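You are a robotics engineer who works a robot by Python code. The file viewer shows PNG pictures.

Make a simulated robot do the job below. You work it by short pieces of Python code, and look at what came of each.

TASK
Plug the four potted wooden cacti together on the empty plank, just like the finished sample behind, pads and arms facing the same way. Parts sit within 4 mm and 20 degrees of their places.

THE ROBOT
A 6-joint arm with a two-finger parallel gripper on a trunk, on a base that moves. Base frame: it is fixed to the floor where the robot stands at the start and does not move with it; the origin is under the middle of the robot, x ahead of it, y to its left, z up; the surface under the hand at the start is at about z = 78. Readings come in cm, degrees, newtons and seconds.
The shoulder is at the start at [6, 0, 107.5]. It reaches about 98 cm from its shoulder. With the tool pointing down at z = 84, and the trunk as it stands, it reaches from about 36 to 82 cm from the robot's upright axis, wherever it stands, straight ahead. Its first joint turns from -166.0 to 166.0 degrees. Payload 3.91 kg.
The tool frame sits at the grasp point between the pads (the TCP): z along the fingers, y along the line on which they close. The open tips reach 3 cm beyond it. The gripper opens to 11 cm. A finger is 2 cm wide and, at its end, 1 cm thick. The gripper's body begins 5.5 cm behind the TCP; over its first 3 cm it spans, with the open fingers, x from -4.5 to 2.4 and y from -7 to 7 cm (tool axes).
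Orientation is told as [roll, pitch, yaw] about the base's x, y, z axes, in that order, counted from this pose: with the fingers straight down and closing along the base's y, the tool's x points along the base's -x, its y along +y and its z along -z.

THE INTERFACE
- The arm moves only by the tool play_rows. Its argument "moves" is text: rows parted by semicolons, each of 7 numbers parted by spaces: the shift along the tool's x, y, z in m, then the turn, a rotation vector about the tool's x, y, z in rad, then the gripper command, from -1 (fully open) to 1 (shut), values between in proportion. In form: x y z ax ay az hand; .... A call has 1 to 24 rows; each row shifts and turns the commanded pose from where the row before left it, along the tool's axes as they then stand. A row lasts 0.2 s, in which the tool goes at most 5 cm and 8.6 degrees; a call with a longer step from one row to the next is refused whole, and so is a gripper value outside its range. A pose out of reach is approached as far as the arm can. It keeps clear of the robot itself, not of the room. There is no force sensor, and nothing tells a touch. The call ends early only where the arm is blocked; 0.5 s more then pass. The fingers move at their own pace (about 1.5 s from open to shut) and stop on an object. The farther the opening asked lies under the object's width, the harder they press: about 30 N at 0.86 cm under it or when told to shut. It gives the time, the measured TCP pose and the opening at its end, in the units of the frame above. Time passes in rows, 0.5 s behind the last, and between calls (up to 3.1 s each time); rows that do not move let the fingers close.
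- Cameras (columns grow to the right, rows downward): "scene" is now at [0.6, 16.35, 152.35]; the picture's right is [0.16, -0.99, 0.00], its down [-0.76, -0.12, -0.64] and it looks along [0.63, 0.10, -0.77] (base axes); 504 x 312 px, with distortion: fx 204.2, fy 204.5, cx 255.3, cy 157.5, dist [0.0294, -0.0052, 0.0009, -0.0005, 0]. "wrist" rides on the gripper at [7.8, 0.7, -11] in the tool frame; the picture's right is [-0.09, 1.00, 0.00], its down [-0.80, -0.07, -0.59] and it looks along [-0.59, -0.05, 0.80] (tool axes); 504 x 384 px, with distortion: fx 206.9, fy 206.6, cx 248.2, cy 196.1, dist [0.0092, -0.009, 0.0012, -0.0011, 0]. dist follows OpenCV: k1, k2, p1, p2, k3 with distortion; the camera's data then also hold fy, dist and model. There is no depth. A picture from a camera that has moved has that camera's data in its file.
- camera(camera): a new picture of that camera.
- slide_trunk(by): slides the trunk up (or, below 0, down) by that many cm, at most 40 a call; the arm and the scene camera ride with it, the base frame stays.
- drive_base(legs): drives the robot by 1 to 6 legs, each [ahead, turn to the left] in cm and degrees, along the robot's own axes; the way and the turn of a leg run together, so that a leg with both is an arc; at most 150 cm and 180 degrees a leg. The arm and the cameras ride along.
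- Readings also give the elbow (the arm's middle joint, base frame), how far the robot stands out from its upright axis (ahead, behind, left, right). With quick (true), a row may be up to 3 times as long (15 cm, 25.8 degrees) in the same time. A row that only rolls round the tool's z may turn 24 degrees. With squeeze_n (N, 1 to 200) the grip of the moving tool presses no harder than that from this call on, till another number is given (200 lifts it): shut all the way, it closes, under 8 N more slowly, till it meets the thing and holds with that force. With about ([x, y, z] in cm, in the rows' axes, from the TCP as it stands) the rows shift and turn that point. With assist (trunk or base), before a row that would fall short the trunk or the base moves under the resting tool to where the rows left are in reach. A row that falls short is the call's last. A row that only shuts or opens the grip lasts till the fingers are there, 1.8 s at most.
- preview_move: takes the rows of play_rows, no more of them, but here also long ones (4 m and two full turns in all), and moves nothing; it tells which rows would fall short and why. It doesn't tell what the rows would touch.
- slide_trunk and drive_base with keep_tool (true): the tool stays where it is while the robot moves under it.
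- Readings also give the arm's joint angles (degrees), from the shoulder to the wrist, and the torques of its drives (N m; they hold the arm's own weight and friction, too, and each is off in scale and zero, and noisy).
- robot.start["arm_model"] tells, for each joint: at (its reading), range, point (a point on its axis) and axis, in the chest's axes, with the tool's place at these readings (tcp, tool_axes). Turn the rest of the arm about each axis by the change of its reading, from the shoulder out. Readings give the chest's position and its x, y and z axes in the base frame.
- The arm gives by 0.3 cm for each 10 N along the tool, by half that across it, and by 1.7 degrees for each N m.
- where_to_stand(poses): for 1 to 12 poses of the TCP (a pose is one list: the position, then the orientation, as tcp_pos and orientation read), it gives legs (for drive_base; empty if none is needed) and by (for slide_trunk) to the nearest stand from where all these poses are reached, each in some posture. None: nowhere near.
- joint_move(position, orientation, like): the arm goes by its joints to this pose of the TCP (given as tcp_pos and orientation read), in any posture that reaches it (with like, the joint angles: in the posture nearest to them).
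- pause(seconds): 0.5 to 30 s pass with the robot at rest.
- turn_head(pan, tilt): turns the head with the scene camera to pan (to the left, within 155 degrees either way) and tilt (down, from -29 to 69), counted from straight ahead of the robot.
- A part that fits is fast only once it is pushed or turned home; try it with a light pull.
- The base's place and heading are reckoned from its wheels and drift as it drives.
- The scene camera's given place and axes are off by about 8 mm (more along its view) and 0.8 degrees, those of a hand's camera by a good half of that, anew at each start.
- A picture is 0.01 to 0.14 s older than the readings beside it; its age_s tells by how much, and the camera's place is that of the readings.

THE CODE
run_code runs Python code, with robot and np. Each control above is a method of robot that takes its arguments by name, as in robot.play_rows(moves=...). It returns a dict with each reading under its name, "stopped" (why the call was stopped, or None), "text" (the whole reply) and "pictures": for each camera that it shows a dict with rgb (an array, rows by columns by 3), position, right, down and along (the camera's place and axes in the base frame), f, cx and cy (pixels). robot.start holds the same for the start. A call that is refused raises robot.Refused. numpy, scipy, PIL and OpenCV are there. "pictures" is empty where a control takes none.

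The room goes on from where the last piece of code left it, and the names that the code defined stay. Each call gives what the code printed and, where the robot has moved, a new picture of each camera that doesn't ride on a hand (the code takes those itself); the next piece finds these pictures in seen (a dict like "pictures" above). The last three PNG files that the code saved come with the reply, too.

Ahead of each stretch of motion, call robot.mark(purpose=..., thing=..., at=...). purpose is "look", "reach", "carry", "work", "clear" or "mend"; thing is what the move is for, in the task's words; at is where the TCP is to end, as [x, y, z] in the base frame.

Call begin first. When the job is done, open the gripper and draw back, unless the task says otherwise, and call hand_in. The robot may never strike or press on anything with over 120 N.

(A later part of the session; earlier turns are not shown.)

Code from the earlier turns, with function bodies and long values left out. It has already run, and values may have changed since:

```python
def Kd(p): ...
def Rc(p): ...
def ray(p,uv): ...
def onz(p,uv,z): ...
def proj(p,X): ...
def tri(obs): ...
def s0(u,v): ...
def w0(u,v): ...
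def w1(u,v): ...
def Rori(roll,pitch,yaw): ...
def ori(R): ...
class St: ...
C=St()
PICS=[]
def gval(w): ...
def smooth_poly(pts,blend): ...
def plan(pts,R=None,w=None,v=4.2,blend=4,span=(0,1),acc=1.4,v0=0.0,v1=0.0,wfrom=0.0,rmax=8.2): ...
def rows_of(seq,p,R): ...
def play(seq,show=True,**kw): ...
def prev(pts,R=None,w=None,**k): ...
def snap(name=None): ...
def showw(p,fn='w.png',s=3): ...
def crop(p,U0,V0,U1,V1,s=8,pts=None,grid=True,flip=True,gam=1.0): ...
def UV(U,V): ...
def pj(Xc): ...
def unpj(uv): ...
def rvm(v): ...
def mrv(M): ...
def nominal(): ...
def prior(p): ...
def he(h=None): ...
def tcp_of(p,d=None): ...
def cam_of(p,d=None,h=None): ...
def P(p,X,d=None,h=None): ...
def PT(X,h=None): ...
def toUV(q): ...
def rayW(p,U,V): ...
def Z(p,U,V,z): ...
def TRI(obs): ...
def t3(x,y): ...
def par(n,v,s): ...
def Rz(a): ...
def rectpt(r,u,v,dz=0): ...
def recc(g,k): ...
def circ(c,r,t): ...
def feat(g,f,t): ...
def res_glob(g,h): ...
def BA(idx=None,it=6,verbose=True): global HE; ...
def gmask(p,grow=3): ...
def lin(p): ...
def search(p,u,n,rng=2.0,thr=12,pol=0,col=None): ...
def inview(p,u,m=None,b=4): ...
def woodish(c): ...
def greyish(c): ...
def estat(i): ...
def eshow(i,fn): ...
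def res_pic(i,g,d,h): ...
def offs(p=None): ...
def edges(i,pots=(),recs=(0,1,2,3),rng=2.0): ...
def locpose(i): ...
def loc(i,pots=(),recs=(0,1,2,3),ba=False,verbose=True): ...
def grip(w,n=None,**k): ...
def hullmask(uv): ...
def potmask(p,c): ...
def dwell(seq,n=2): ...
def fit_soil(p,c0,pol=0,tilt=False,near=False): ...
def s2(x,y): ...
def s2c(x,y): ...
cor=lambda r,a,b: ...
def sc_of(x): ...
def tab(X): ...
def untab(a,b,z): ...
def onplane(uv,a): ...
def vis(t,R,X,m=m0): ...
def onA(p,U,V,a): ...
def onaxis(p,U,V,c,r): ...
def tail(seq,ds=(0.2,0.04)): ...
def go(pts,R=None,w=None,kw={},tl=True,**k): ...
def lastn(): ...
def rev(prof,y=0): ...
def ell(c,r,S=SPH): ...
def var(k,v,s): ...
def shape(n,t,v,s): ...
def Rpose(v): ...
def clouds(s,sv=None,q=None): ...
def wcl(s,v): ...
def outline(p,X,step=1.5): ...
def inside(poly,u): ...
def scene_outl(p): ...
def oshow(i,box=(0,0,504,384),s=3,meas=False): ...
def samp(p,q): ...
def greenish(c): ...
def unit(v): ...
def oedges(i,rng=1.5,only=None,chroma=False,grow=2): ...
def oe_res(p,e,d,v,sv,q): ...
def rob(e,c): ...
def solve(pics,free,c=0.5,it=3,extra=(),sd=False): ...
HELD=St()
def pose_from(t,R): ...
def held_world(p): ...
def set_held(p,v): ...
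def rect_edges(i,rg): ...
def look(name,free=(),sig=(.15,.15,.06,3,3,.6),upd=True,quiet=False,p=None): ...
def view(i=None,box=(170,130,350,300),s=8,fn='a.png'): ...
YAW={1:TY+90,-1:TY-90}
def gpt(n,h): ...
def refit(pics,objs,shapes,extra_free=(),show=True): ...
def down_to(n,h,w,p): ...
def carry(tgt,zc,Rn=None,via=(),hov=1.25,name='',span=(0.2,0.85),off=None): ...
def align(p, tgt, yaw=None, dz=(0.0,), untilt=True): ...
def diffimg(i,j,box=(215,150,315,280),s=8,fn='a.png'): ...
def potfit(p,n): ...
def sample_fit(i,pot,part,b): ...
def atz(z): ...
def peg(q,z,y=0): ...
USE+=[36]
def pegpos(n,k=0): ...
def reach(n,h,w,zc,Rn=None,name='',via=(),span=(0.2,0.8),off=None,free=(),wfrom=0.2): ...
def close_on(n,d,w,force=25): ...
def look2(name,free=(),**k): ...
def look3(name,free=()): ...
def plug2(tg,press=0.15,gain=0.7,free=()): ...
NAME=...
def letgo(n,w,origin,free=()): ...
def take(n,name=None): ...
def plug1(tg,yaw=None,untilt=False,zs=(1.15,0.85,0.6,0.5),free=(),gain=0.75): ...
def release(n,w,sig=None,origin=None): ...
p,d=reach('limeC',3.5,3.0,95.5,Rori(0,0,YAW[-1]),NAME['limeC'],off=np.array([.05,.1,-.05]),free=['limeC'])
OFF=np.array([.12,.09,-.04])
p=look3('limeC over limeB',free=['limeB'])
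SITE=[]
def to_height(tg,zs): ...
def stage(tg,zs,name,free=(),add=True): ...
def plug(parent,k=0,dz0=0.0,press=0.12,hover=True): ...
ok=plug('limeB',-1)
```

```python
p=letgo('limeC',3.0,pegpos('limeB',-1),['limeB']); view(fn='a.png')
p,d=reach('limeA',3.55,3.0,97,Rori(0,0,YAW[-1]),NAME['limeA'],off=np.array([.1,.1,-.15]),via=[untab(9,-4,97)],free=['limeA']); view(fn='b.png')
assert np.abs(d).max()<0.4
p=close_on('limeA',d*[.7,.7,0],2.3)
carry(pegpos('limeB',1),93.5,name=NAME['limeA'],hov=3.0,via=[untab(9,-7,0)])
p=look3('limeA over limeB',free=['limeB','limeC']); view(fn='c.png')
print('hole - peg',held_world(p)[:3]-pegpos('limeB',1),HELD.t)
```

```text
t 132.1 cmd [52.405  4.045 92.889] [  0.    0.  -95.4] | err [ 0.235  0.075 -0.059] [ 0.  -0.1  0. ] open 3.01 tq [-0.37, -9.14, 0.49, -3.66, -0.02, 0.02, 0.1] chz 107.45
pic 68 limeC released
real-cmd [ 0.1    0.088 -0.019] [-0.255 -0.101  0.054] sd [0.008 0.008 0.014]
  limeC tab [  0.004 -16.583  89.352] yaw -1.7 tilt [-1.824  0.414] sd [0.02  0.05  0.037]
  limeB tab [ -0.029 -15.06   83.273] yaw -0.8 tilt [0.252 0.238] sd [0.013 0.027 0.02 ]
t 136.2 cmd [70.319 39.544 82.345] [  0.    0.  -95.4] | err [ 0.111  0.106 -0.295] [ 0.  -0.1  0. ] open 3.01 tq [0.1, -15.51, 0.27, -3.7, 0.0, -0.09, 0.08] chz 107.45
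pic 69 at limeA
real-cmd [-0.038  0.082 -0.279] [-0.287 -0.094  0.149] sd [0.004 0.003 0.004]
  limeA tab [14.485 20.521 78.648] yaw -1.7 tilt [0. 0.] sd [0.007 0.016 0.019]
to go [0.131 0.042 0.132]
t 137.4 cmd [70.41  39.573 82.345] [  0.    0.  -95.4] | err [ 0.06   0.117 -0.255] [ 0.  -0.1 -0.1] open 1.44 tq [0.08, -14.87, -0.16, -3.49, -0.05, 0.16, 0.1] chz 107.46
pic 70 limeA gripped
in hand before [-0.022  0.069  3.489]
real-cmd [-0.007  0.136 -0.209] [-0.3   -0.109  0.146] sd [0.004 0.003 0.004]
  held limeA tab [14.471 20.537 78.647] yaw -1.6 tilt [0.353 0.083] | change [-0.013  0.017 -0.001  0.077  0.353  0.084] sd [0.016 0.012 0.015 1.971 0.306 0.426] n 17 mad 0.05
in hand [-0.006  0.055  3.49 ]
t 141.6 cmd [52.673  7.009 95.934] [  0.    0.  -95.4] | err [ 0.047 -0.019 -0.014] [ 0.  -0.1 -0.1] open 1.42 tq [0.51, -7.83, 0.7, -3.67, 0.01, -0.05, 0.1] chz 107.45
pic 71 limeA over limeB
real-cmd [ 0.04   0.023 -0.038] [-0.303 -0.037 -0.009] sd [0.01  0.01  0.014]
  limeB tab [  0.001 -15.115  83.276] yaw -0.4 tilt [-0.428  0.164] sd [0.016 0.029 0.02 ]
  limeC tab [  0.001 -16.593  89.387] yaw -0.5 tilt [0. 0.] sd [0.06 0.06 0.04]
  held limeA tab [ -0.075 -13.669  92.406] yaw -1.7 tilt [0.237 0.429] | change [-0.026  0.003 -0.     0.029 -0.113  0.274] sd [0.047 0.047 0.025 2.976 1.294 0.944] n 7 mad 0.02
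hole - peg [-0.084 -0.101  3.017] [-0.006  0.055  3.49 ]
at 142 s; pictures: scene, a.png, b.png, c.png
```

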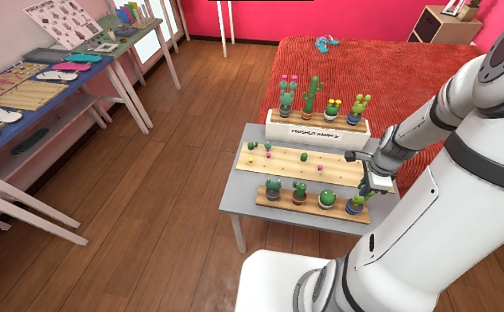

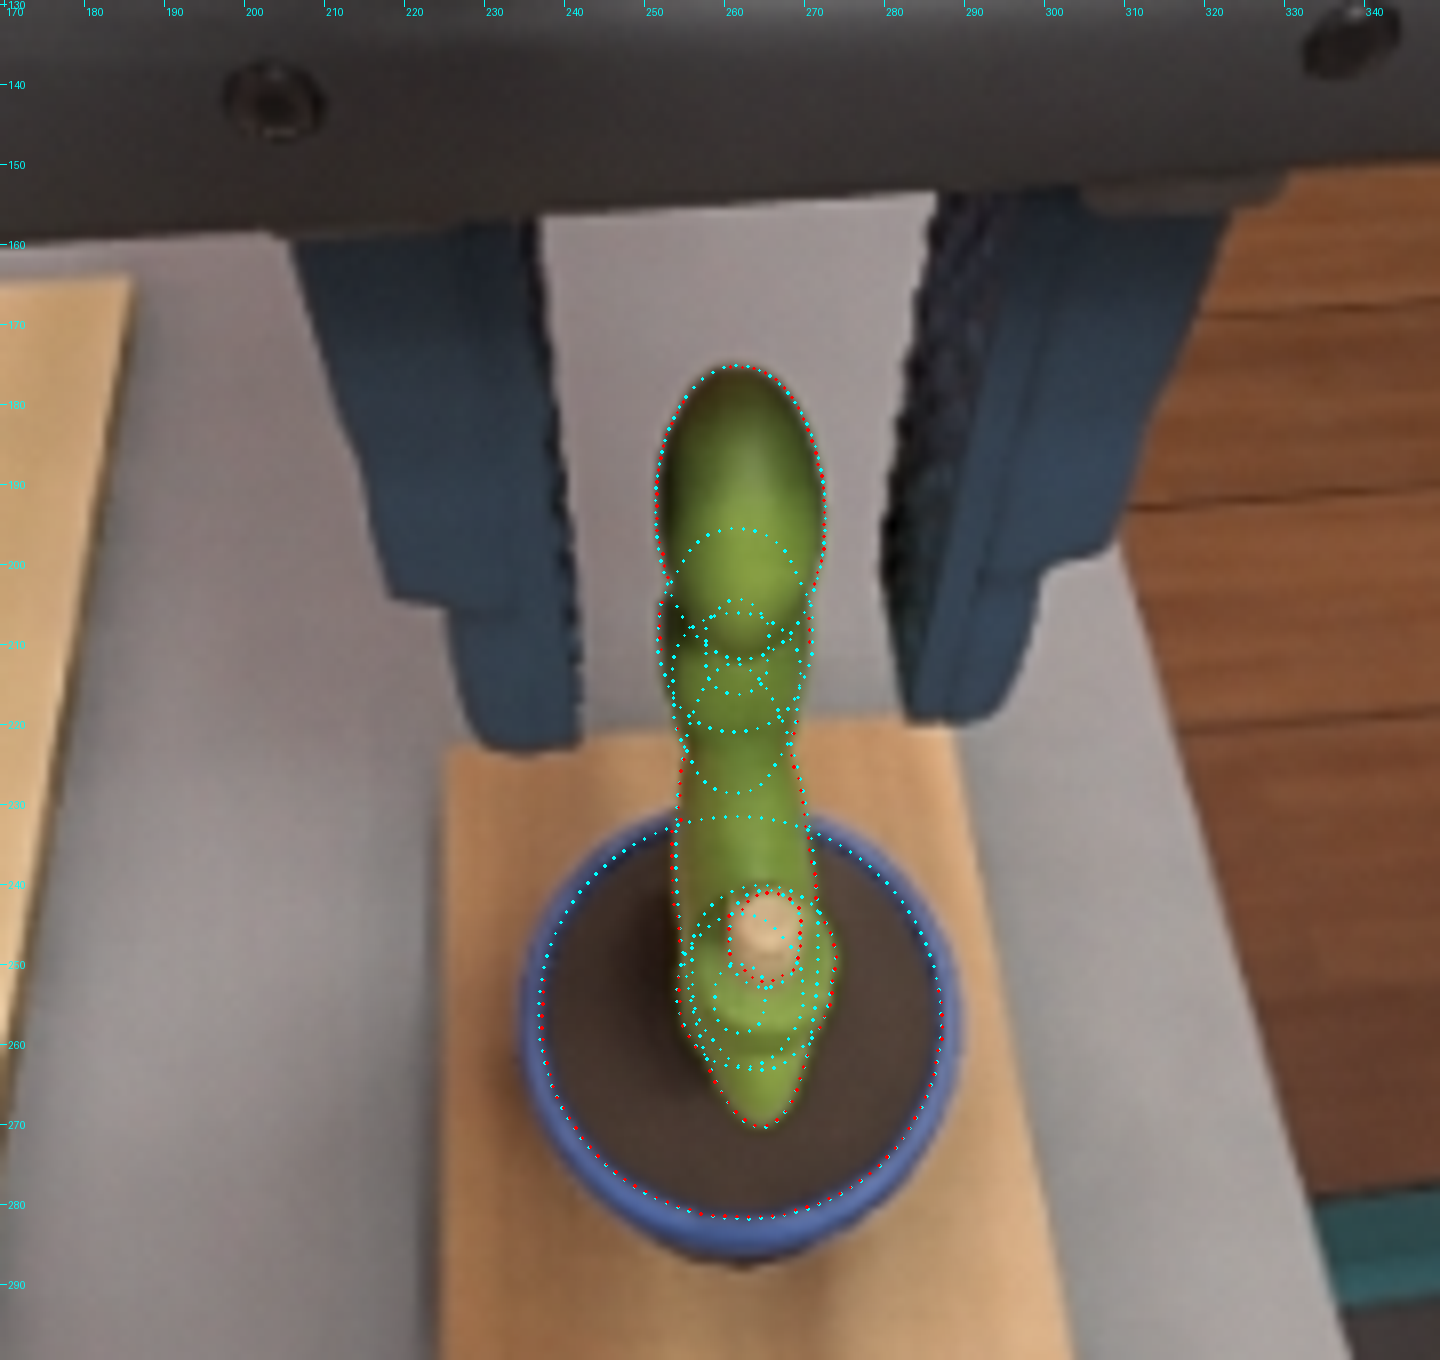

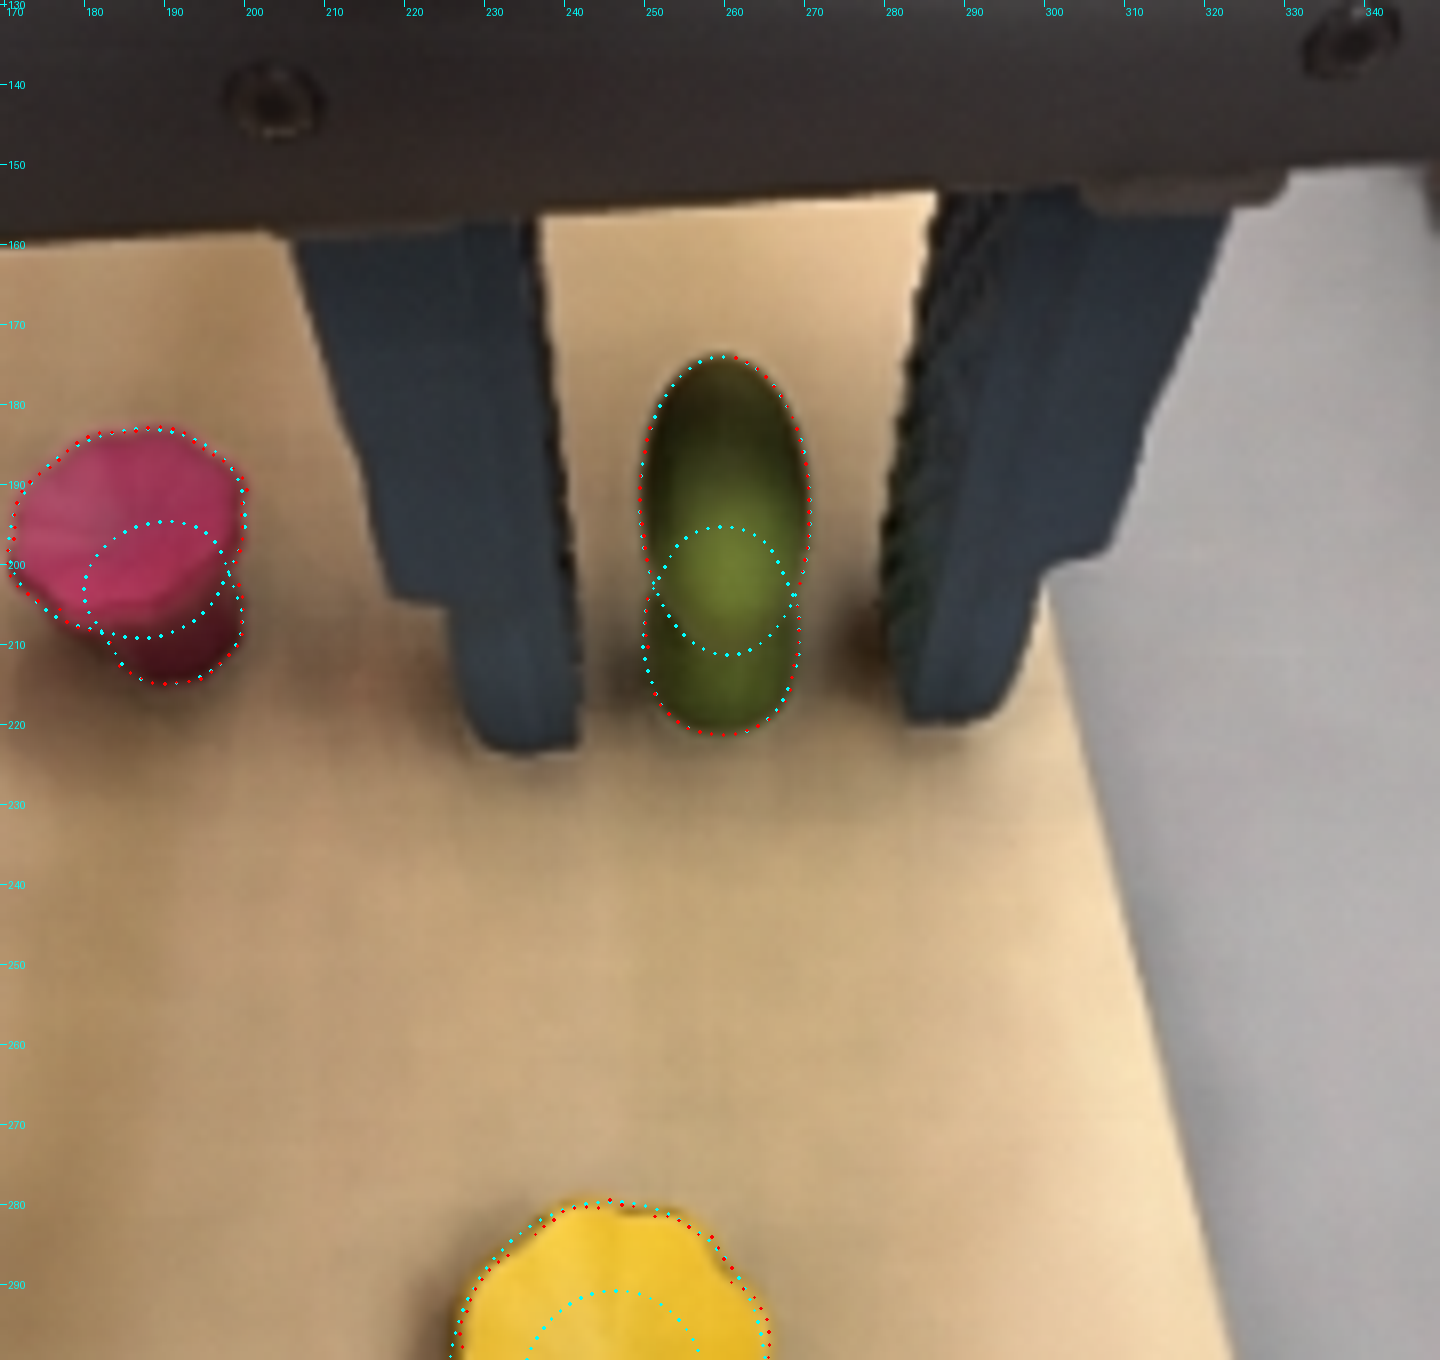

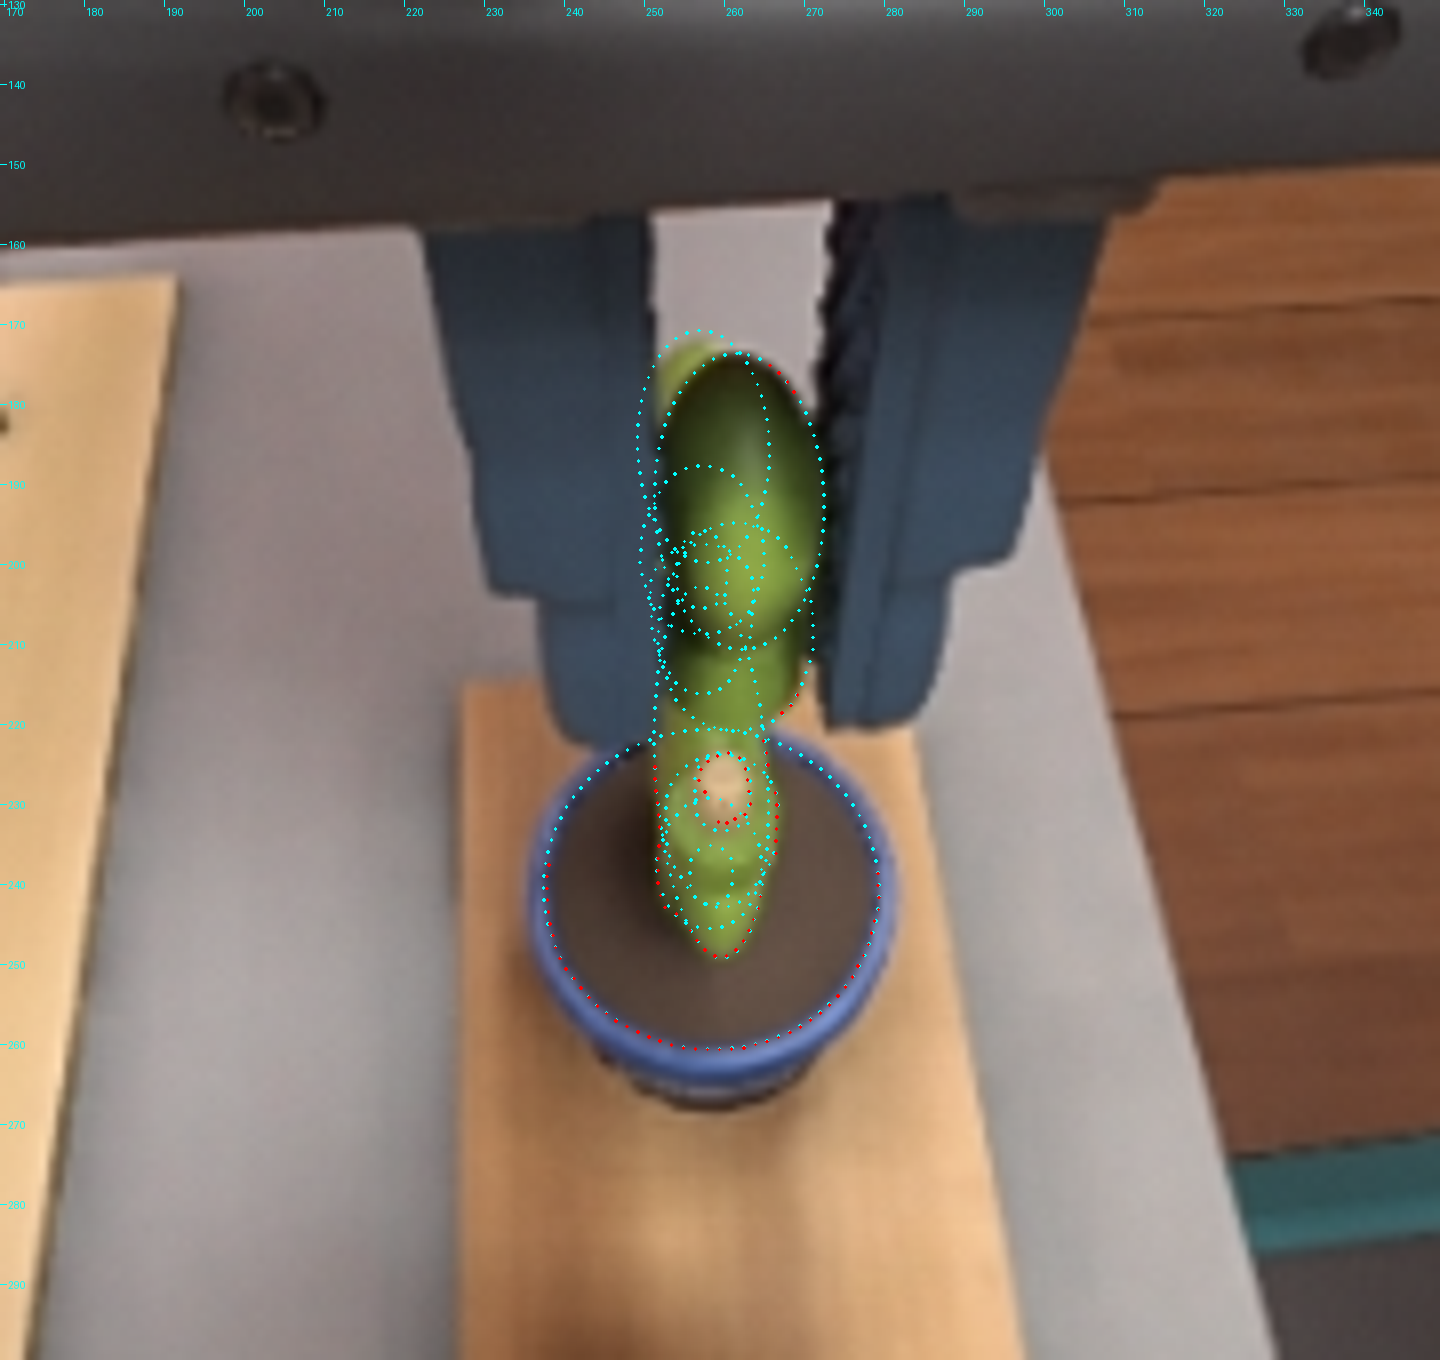

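```python
def plug(parent,k=0,dz0=0.0,press=0.12,prior=()):
    SITE.clear(); SITE.extend(prior); SITE.append(offs(PICS[-1])[0]); tg=pegpos(parent,k)+[0,0,dz0]
    h=held_world(PICS[-1])[2]-tg[2]; zs=([h-0.3*(h-1.15),h-0.75*(h-1.15)] if h>2 else [])+[1.15,0.85,0.65,0.6]
    e,dz=stage(tg,zs,'entered',[parent])
    if e[2]>0.82: print('NOT ENTERED?'); return False
    robot.mark(purpose='work',thing=NAME[HELD.n],at=list(C.p-[0,0,.6]))
    e,dz=stage(tg,(0.3,0.03,-press),'home',[parent],add=False); return e[2]<0.15
OFF=np.array([.04,.07,-.08])
ok=plug('limeB',1,prior=[offs(PICS[i])[0] for i in(64,65,66)]); print(ok); view()
```

```text
t 143.1 cmd [52.759  7.081 93.565] [  0.    0.  -95.4] | err [ 0.131 -0.071 -0.095] [ 0.  -0.1 -0.1] open 1.42 tq [-0.4, -8.27, 0.27, -2.89, -0.15, 0.02, 0.12] chz 107.45
pic 72 limeA entered
real-cmd [ 0.018  0.05  -0.105] [-0.249  0.01  -0.014] sd [0.008 0.009 0.012]
  limeB tab [  0.02  -15.073  83.275] yaw -0.7 tilt [ 0.403 -0.384] sd [0.016 0.037 0.02 ]
  held limeA tab [ -0.001 -13.561  89.97 ] yaw -1.7 tilt [0.371 0.141] | change [-0.003  0.001 -0.     0.    -0.033 -0.061] sd [0.079 0.09  0.025 2.978 1.742 1.299] n 3 mad 0.01
>> hole - peg [-0.024  0.002  0.581] z above plan -0.02
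t 144.0 cmd [52.765  7.078 92.848] [  0.    0.  -95.4] | err [ 0.065  0.052 -0.058] [ 0.1 -0.1  0. ] open 1.42 tq [0.95, -8.63, 0.11, -3.07, -0.06, 0.23, 0.19] chz 107.46
pic 73 limeA home
real-cmd [-0.013  0.034 -0.077] [-0.271  0.002 -0.002] sd [0.006 0.009 0.012]
  limeB tab [  0.003 -15.076  83.275] yaw -0.9 tilt [ 0.977 -0.564] sd [0.02 0.03 0.02]
  held limeA tab [ -0.02  -13.584  89.281] yaw -1.7 tilt [0.382 0.193] | change [0. 0. 0. 0. 0. 0.] sd [0.1   0.1   0.025 3.    2.    2.   ] n 1 mad 9.00
>> hole - peg [-0.047 -0.018 -0.108] z above plan 0.01
True
at 144 s; pictures: scene, a.png
```

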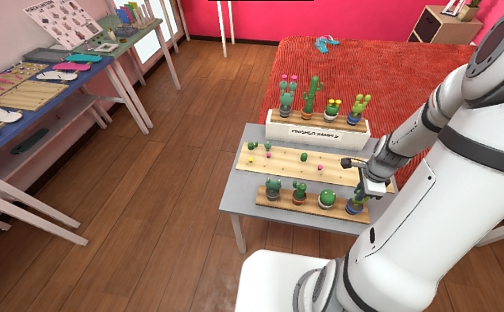

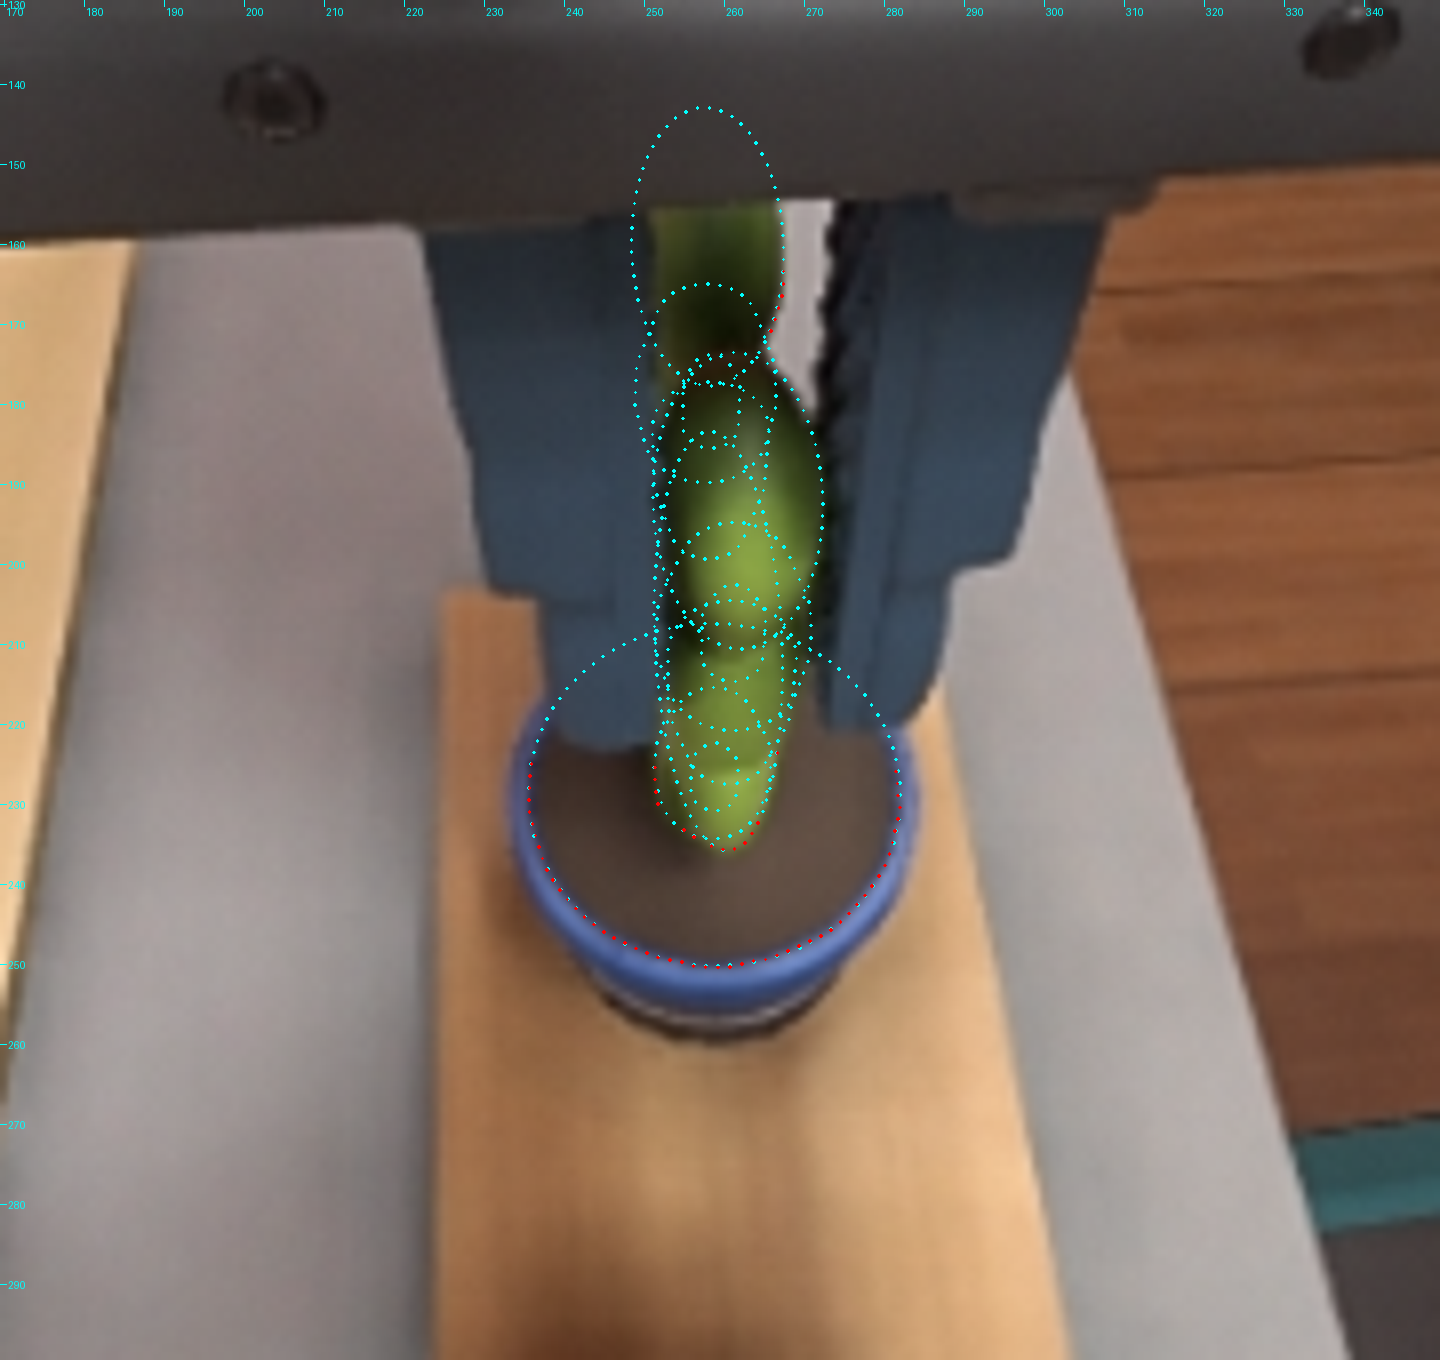

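```python
p=letgo('limeA',3.0,pegpos('limeB',1)-[0,0,.05],['limeB']); view(fn='a.png')
p,d=reach('tealC',5.4,3.0,97,Rori(0,0,YAW[-1]),NAME['tealC'],off=np.array([.15,.06,-.08]),free=['tealC']); view(fn='b.png')
```

```text
t 144.8 cmd [52.765  7.078 92.848] [  0.    0.  -95.4] | err [ 0.045  0.052 -0.078] [ 0.1 -0.1  0. ] open 3.03 tq [-0.02, -8.67, 0.6, -3.4, -0.07, 0.06, 0.12] chz 107.45
pic 74 limeA released
real-cmd [-0.034  0.045 -0.114] [-0.289 -0.054 -0.023] sd [0.006 0.008 0.011]
  limeA tab [ -0.017 -13.663  89.37 ] yaw 1.0 tilt [-1.641  0.979] sd [0.02  0.05  0.039]
  limeB tab [ -0.01  -15.06   83.274] yaw 0.6 tilt [0.877 0.711] sd [0.018 0.04  0.02 ]
t 148.1 cmd [ 75.065 -10.293  84.138] [  0.    0.  -95.4] | err [ 0.035  0.113 -0.048] [ 0.1 -0.1  0. ] open 3.03 tq [-0.1, -17.48, 0.21, -5.62, -0.05, -0.01, 0.1] chz 107.45
pic 75 at tealC
real-cmd [-0.077  0.08  -0.037] [-0.293 -0.152  0.057] sd [0.008 0.01  0.012]
  tealC tab [ 23.984 -28.681  78.665] yaw 0.9 tilt [0. 0.] sd [0.009 0.016 0.019]
to go [ 0.22   0.    -0.037]
at 148 s; pictures: scene, a.png, b.png
```

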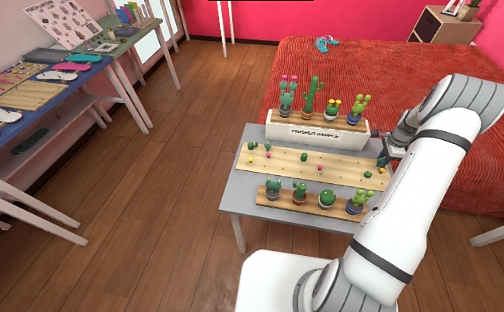

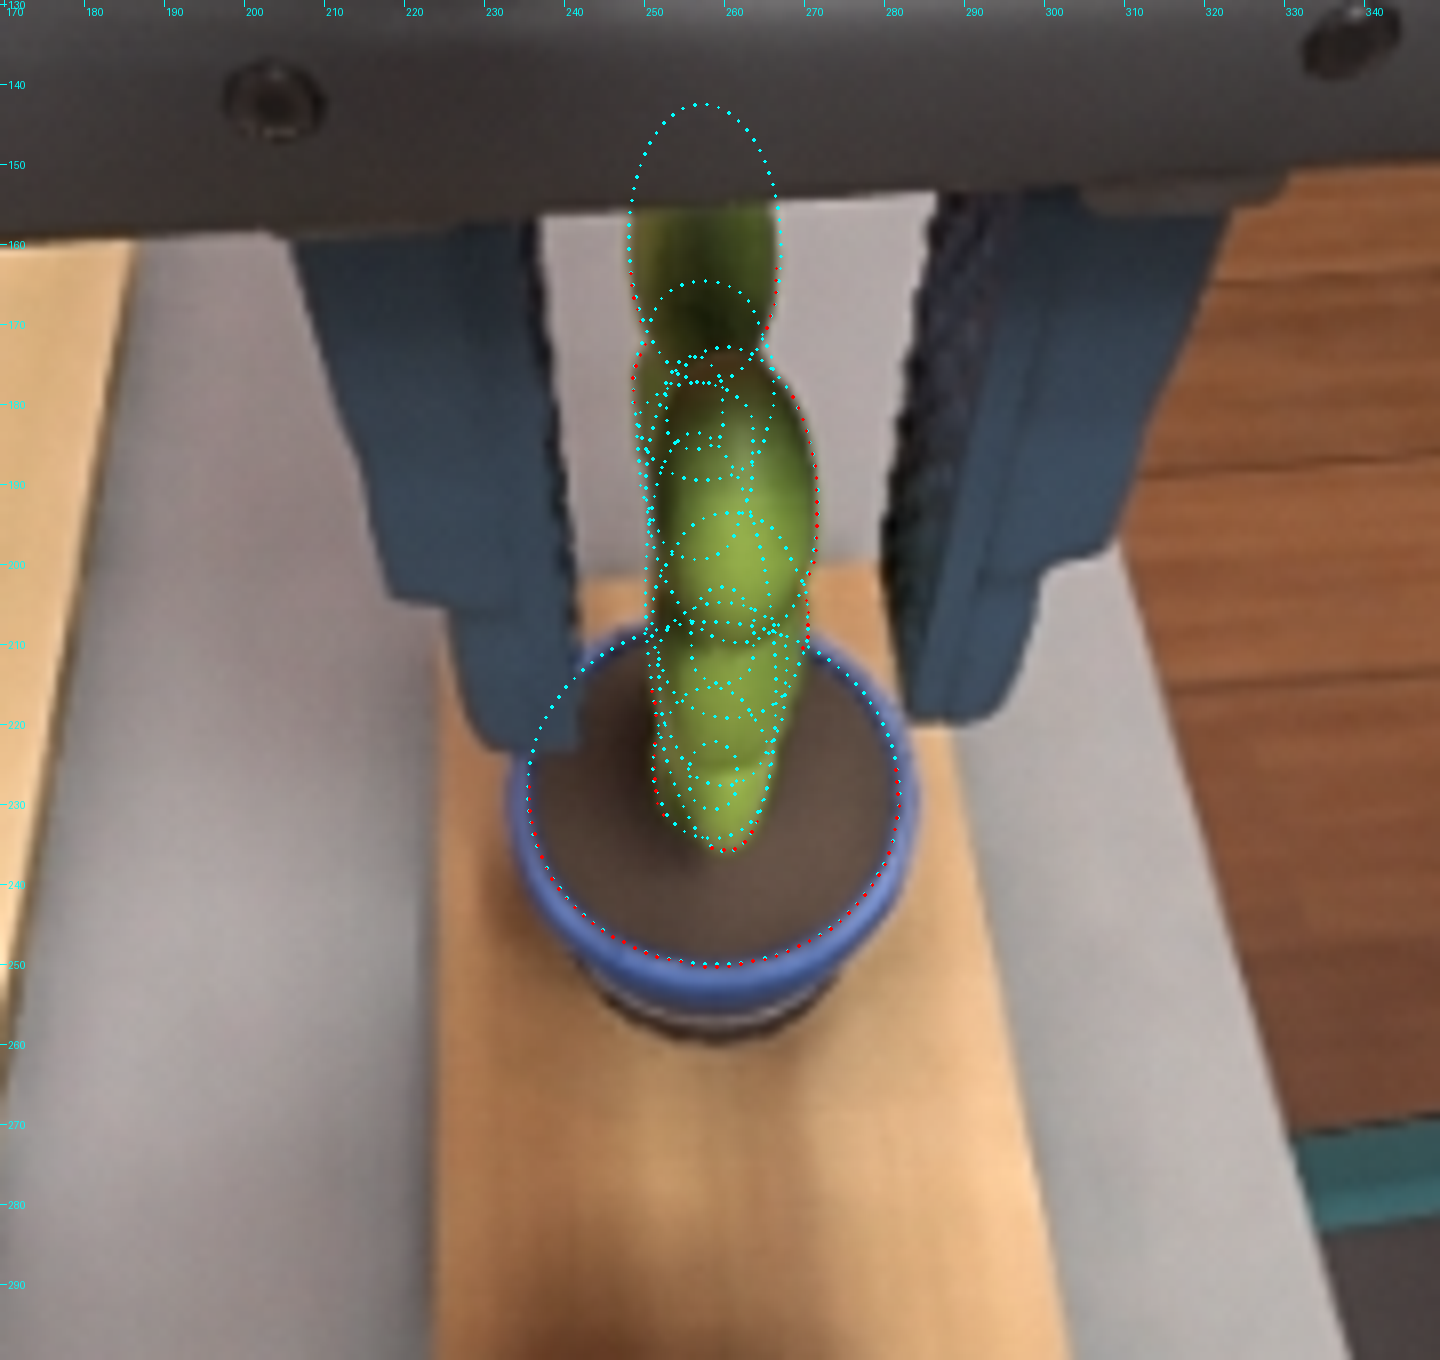

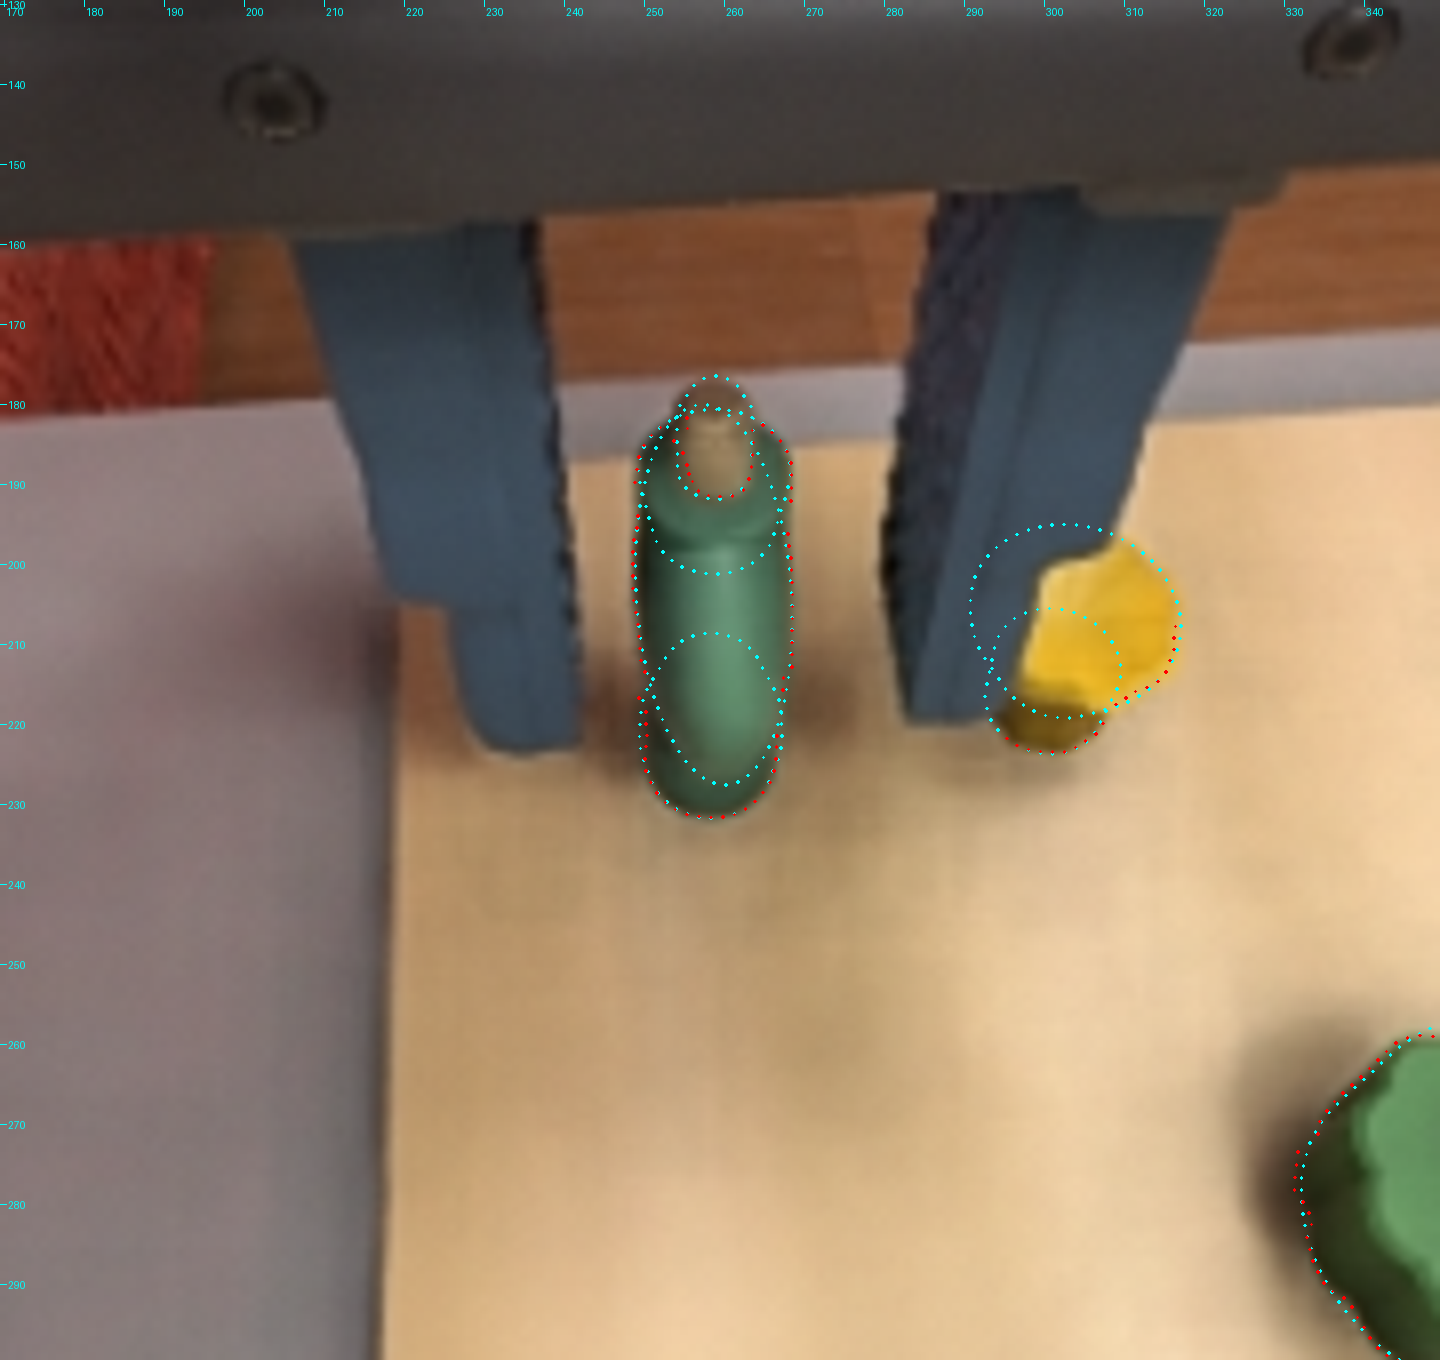

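```python
USE.append(75); refit(USE,['tealC0','tealA0'],['teal'],[('c',75)])
p=close_on('tealC',d*[.7,.7,0],2.3); view(fn='a.png')
carry(pegpos('tealB',-1),95,name=NAME['tealC'],hov=3.3,via=[untab(9,4,0)],off=np.array([.03,.09,-.15]))
p=look3('tealC over tealB',free=['tealB']); view(fn='b.png')
print('hole - peg',held_world(p)[:3]-pegpos('tealB',-1),HELD.t)
```

```text
tealC0 [ 23.992 -28.698  78.657  -0.127   0.      0.   ] [0.002 0.003 0.008 0.234 0.01  0.01 ]
tealA0 [24.007 20.509 78.633  0.074  0.     0.   ] [0.008 0.005 0.009 0.536 0.01  0.01 ]
s_teal [0.744 1.667 2.087 3.466 0.774 5.487 0.657] [0.005 0.006 0.017 0.012 0.003 0.009 0.004]
t 149.0 cmd [ 75.219 -10.293  84.138] [  0.    0.  -95.4] | err [0.091 0.123 0.042] [ 0.1 -0.1 -0.1] open 1.37 tq [-0.38, -17.75, 0.4, -4.49, 0.06, 0.09, 0.08] chz 107.45
pic 76 tealC gripped
in hand before [-0.047  0.065  5.471]
real-cmd [-0.014  0.139 -0.009] [-0.307 -0.159  0.046] sd [0.007 0.01  0.012]
  held tealC tab [ 23.977 -28.635  78.652] yaw -0.0 tilt [ 0.368 -0.502] | change [-0.011  0.064 -0.007  0.101  0.363 -0.503] sd [0.012 0.013 0.015 1.994 0.186 0.167] n 31 mad 0.11
in hand [0.016 0.048 5.477]
t 153.8 cmd [ 55.126  33.579 100.126] [  0.    0.  -95.4] | err [-0.116  0.131 -0.246] [ 0.1 -0.2 -0.1] open 1.33 tq [-0.31, -7.3, 0.48, -4.73, -0.01, -0.07, 0.07] chz 107.45
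pic 77 tealC over tealB
real-cmd [-0.123  0.147 -0.182] [-0.367 -0.072  0.004] sd [0.02  0.019 0.018]
  tealB tab [-0.12  15.047 83.28 ] yaw -1.1 tilt [-0.463  0.196] sd [0.022 0.041 0.02 ]
  held tealC tab [-0.298 13.082 94.47 ] yaw -0.2 tilt [-0.854 -0.152] | change [-0.003 -0.045  0.003 -0.103 -1.161  0.264] sd [0.013 0.017 0.025 2.986 0.802 0.316] n 24 mad 0.14
hole - peg [-0.17  -0.064  3.252] [0.016 0.048 5.477]
at 154 s; pictures: scene, a.png, b.png
```

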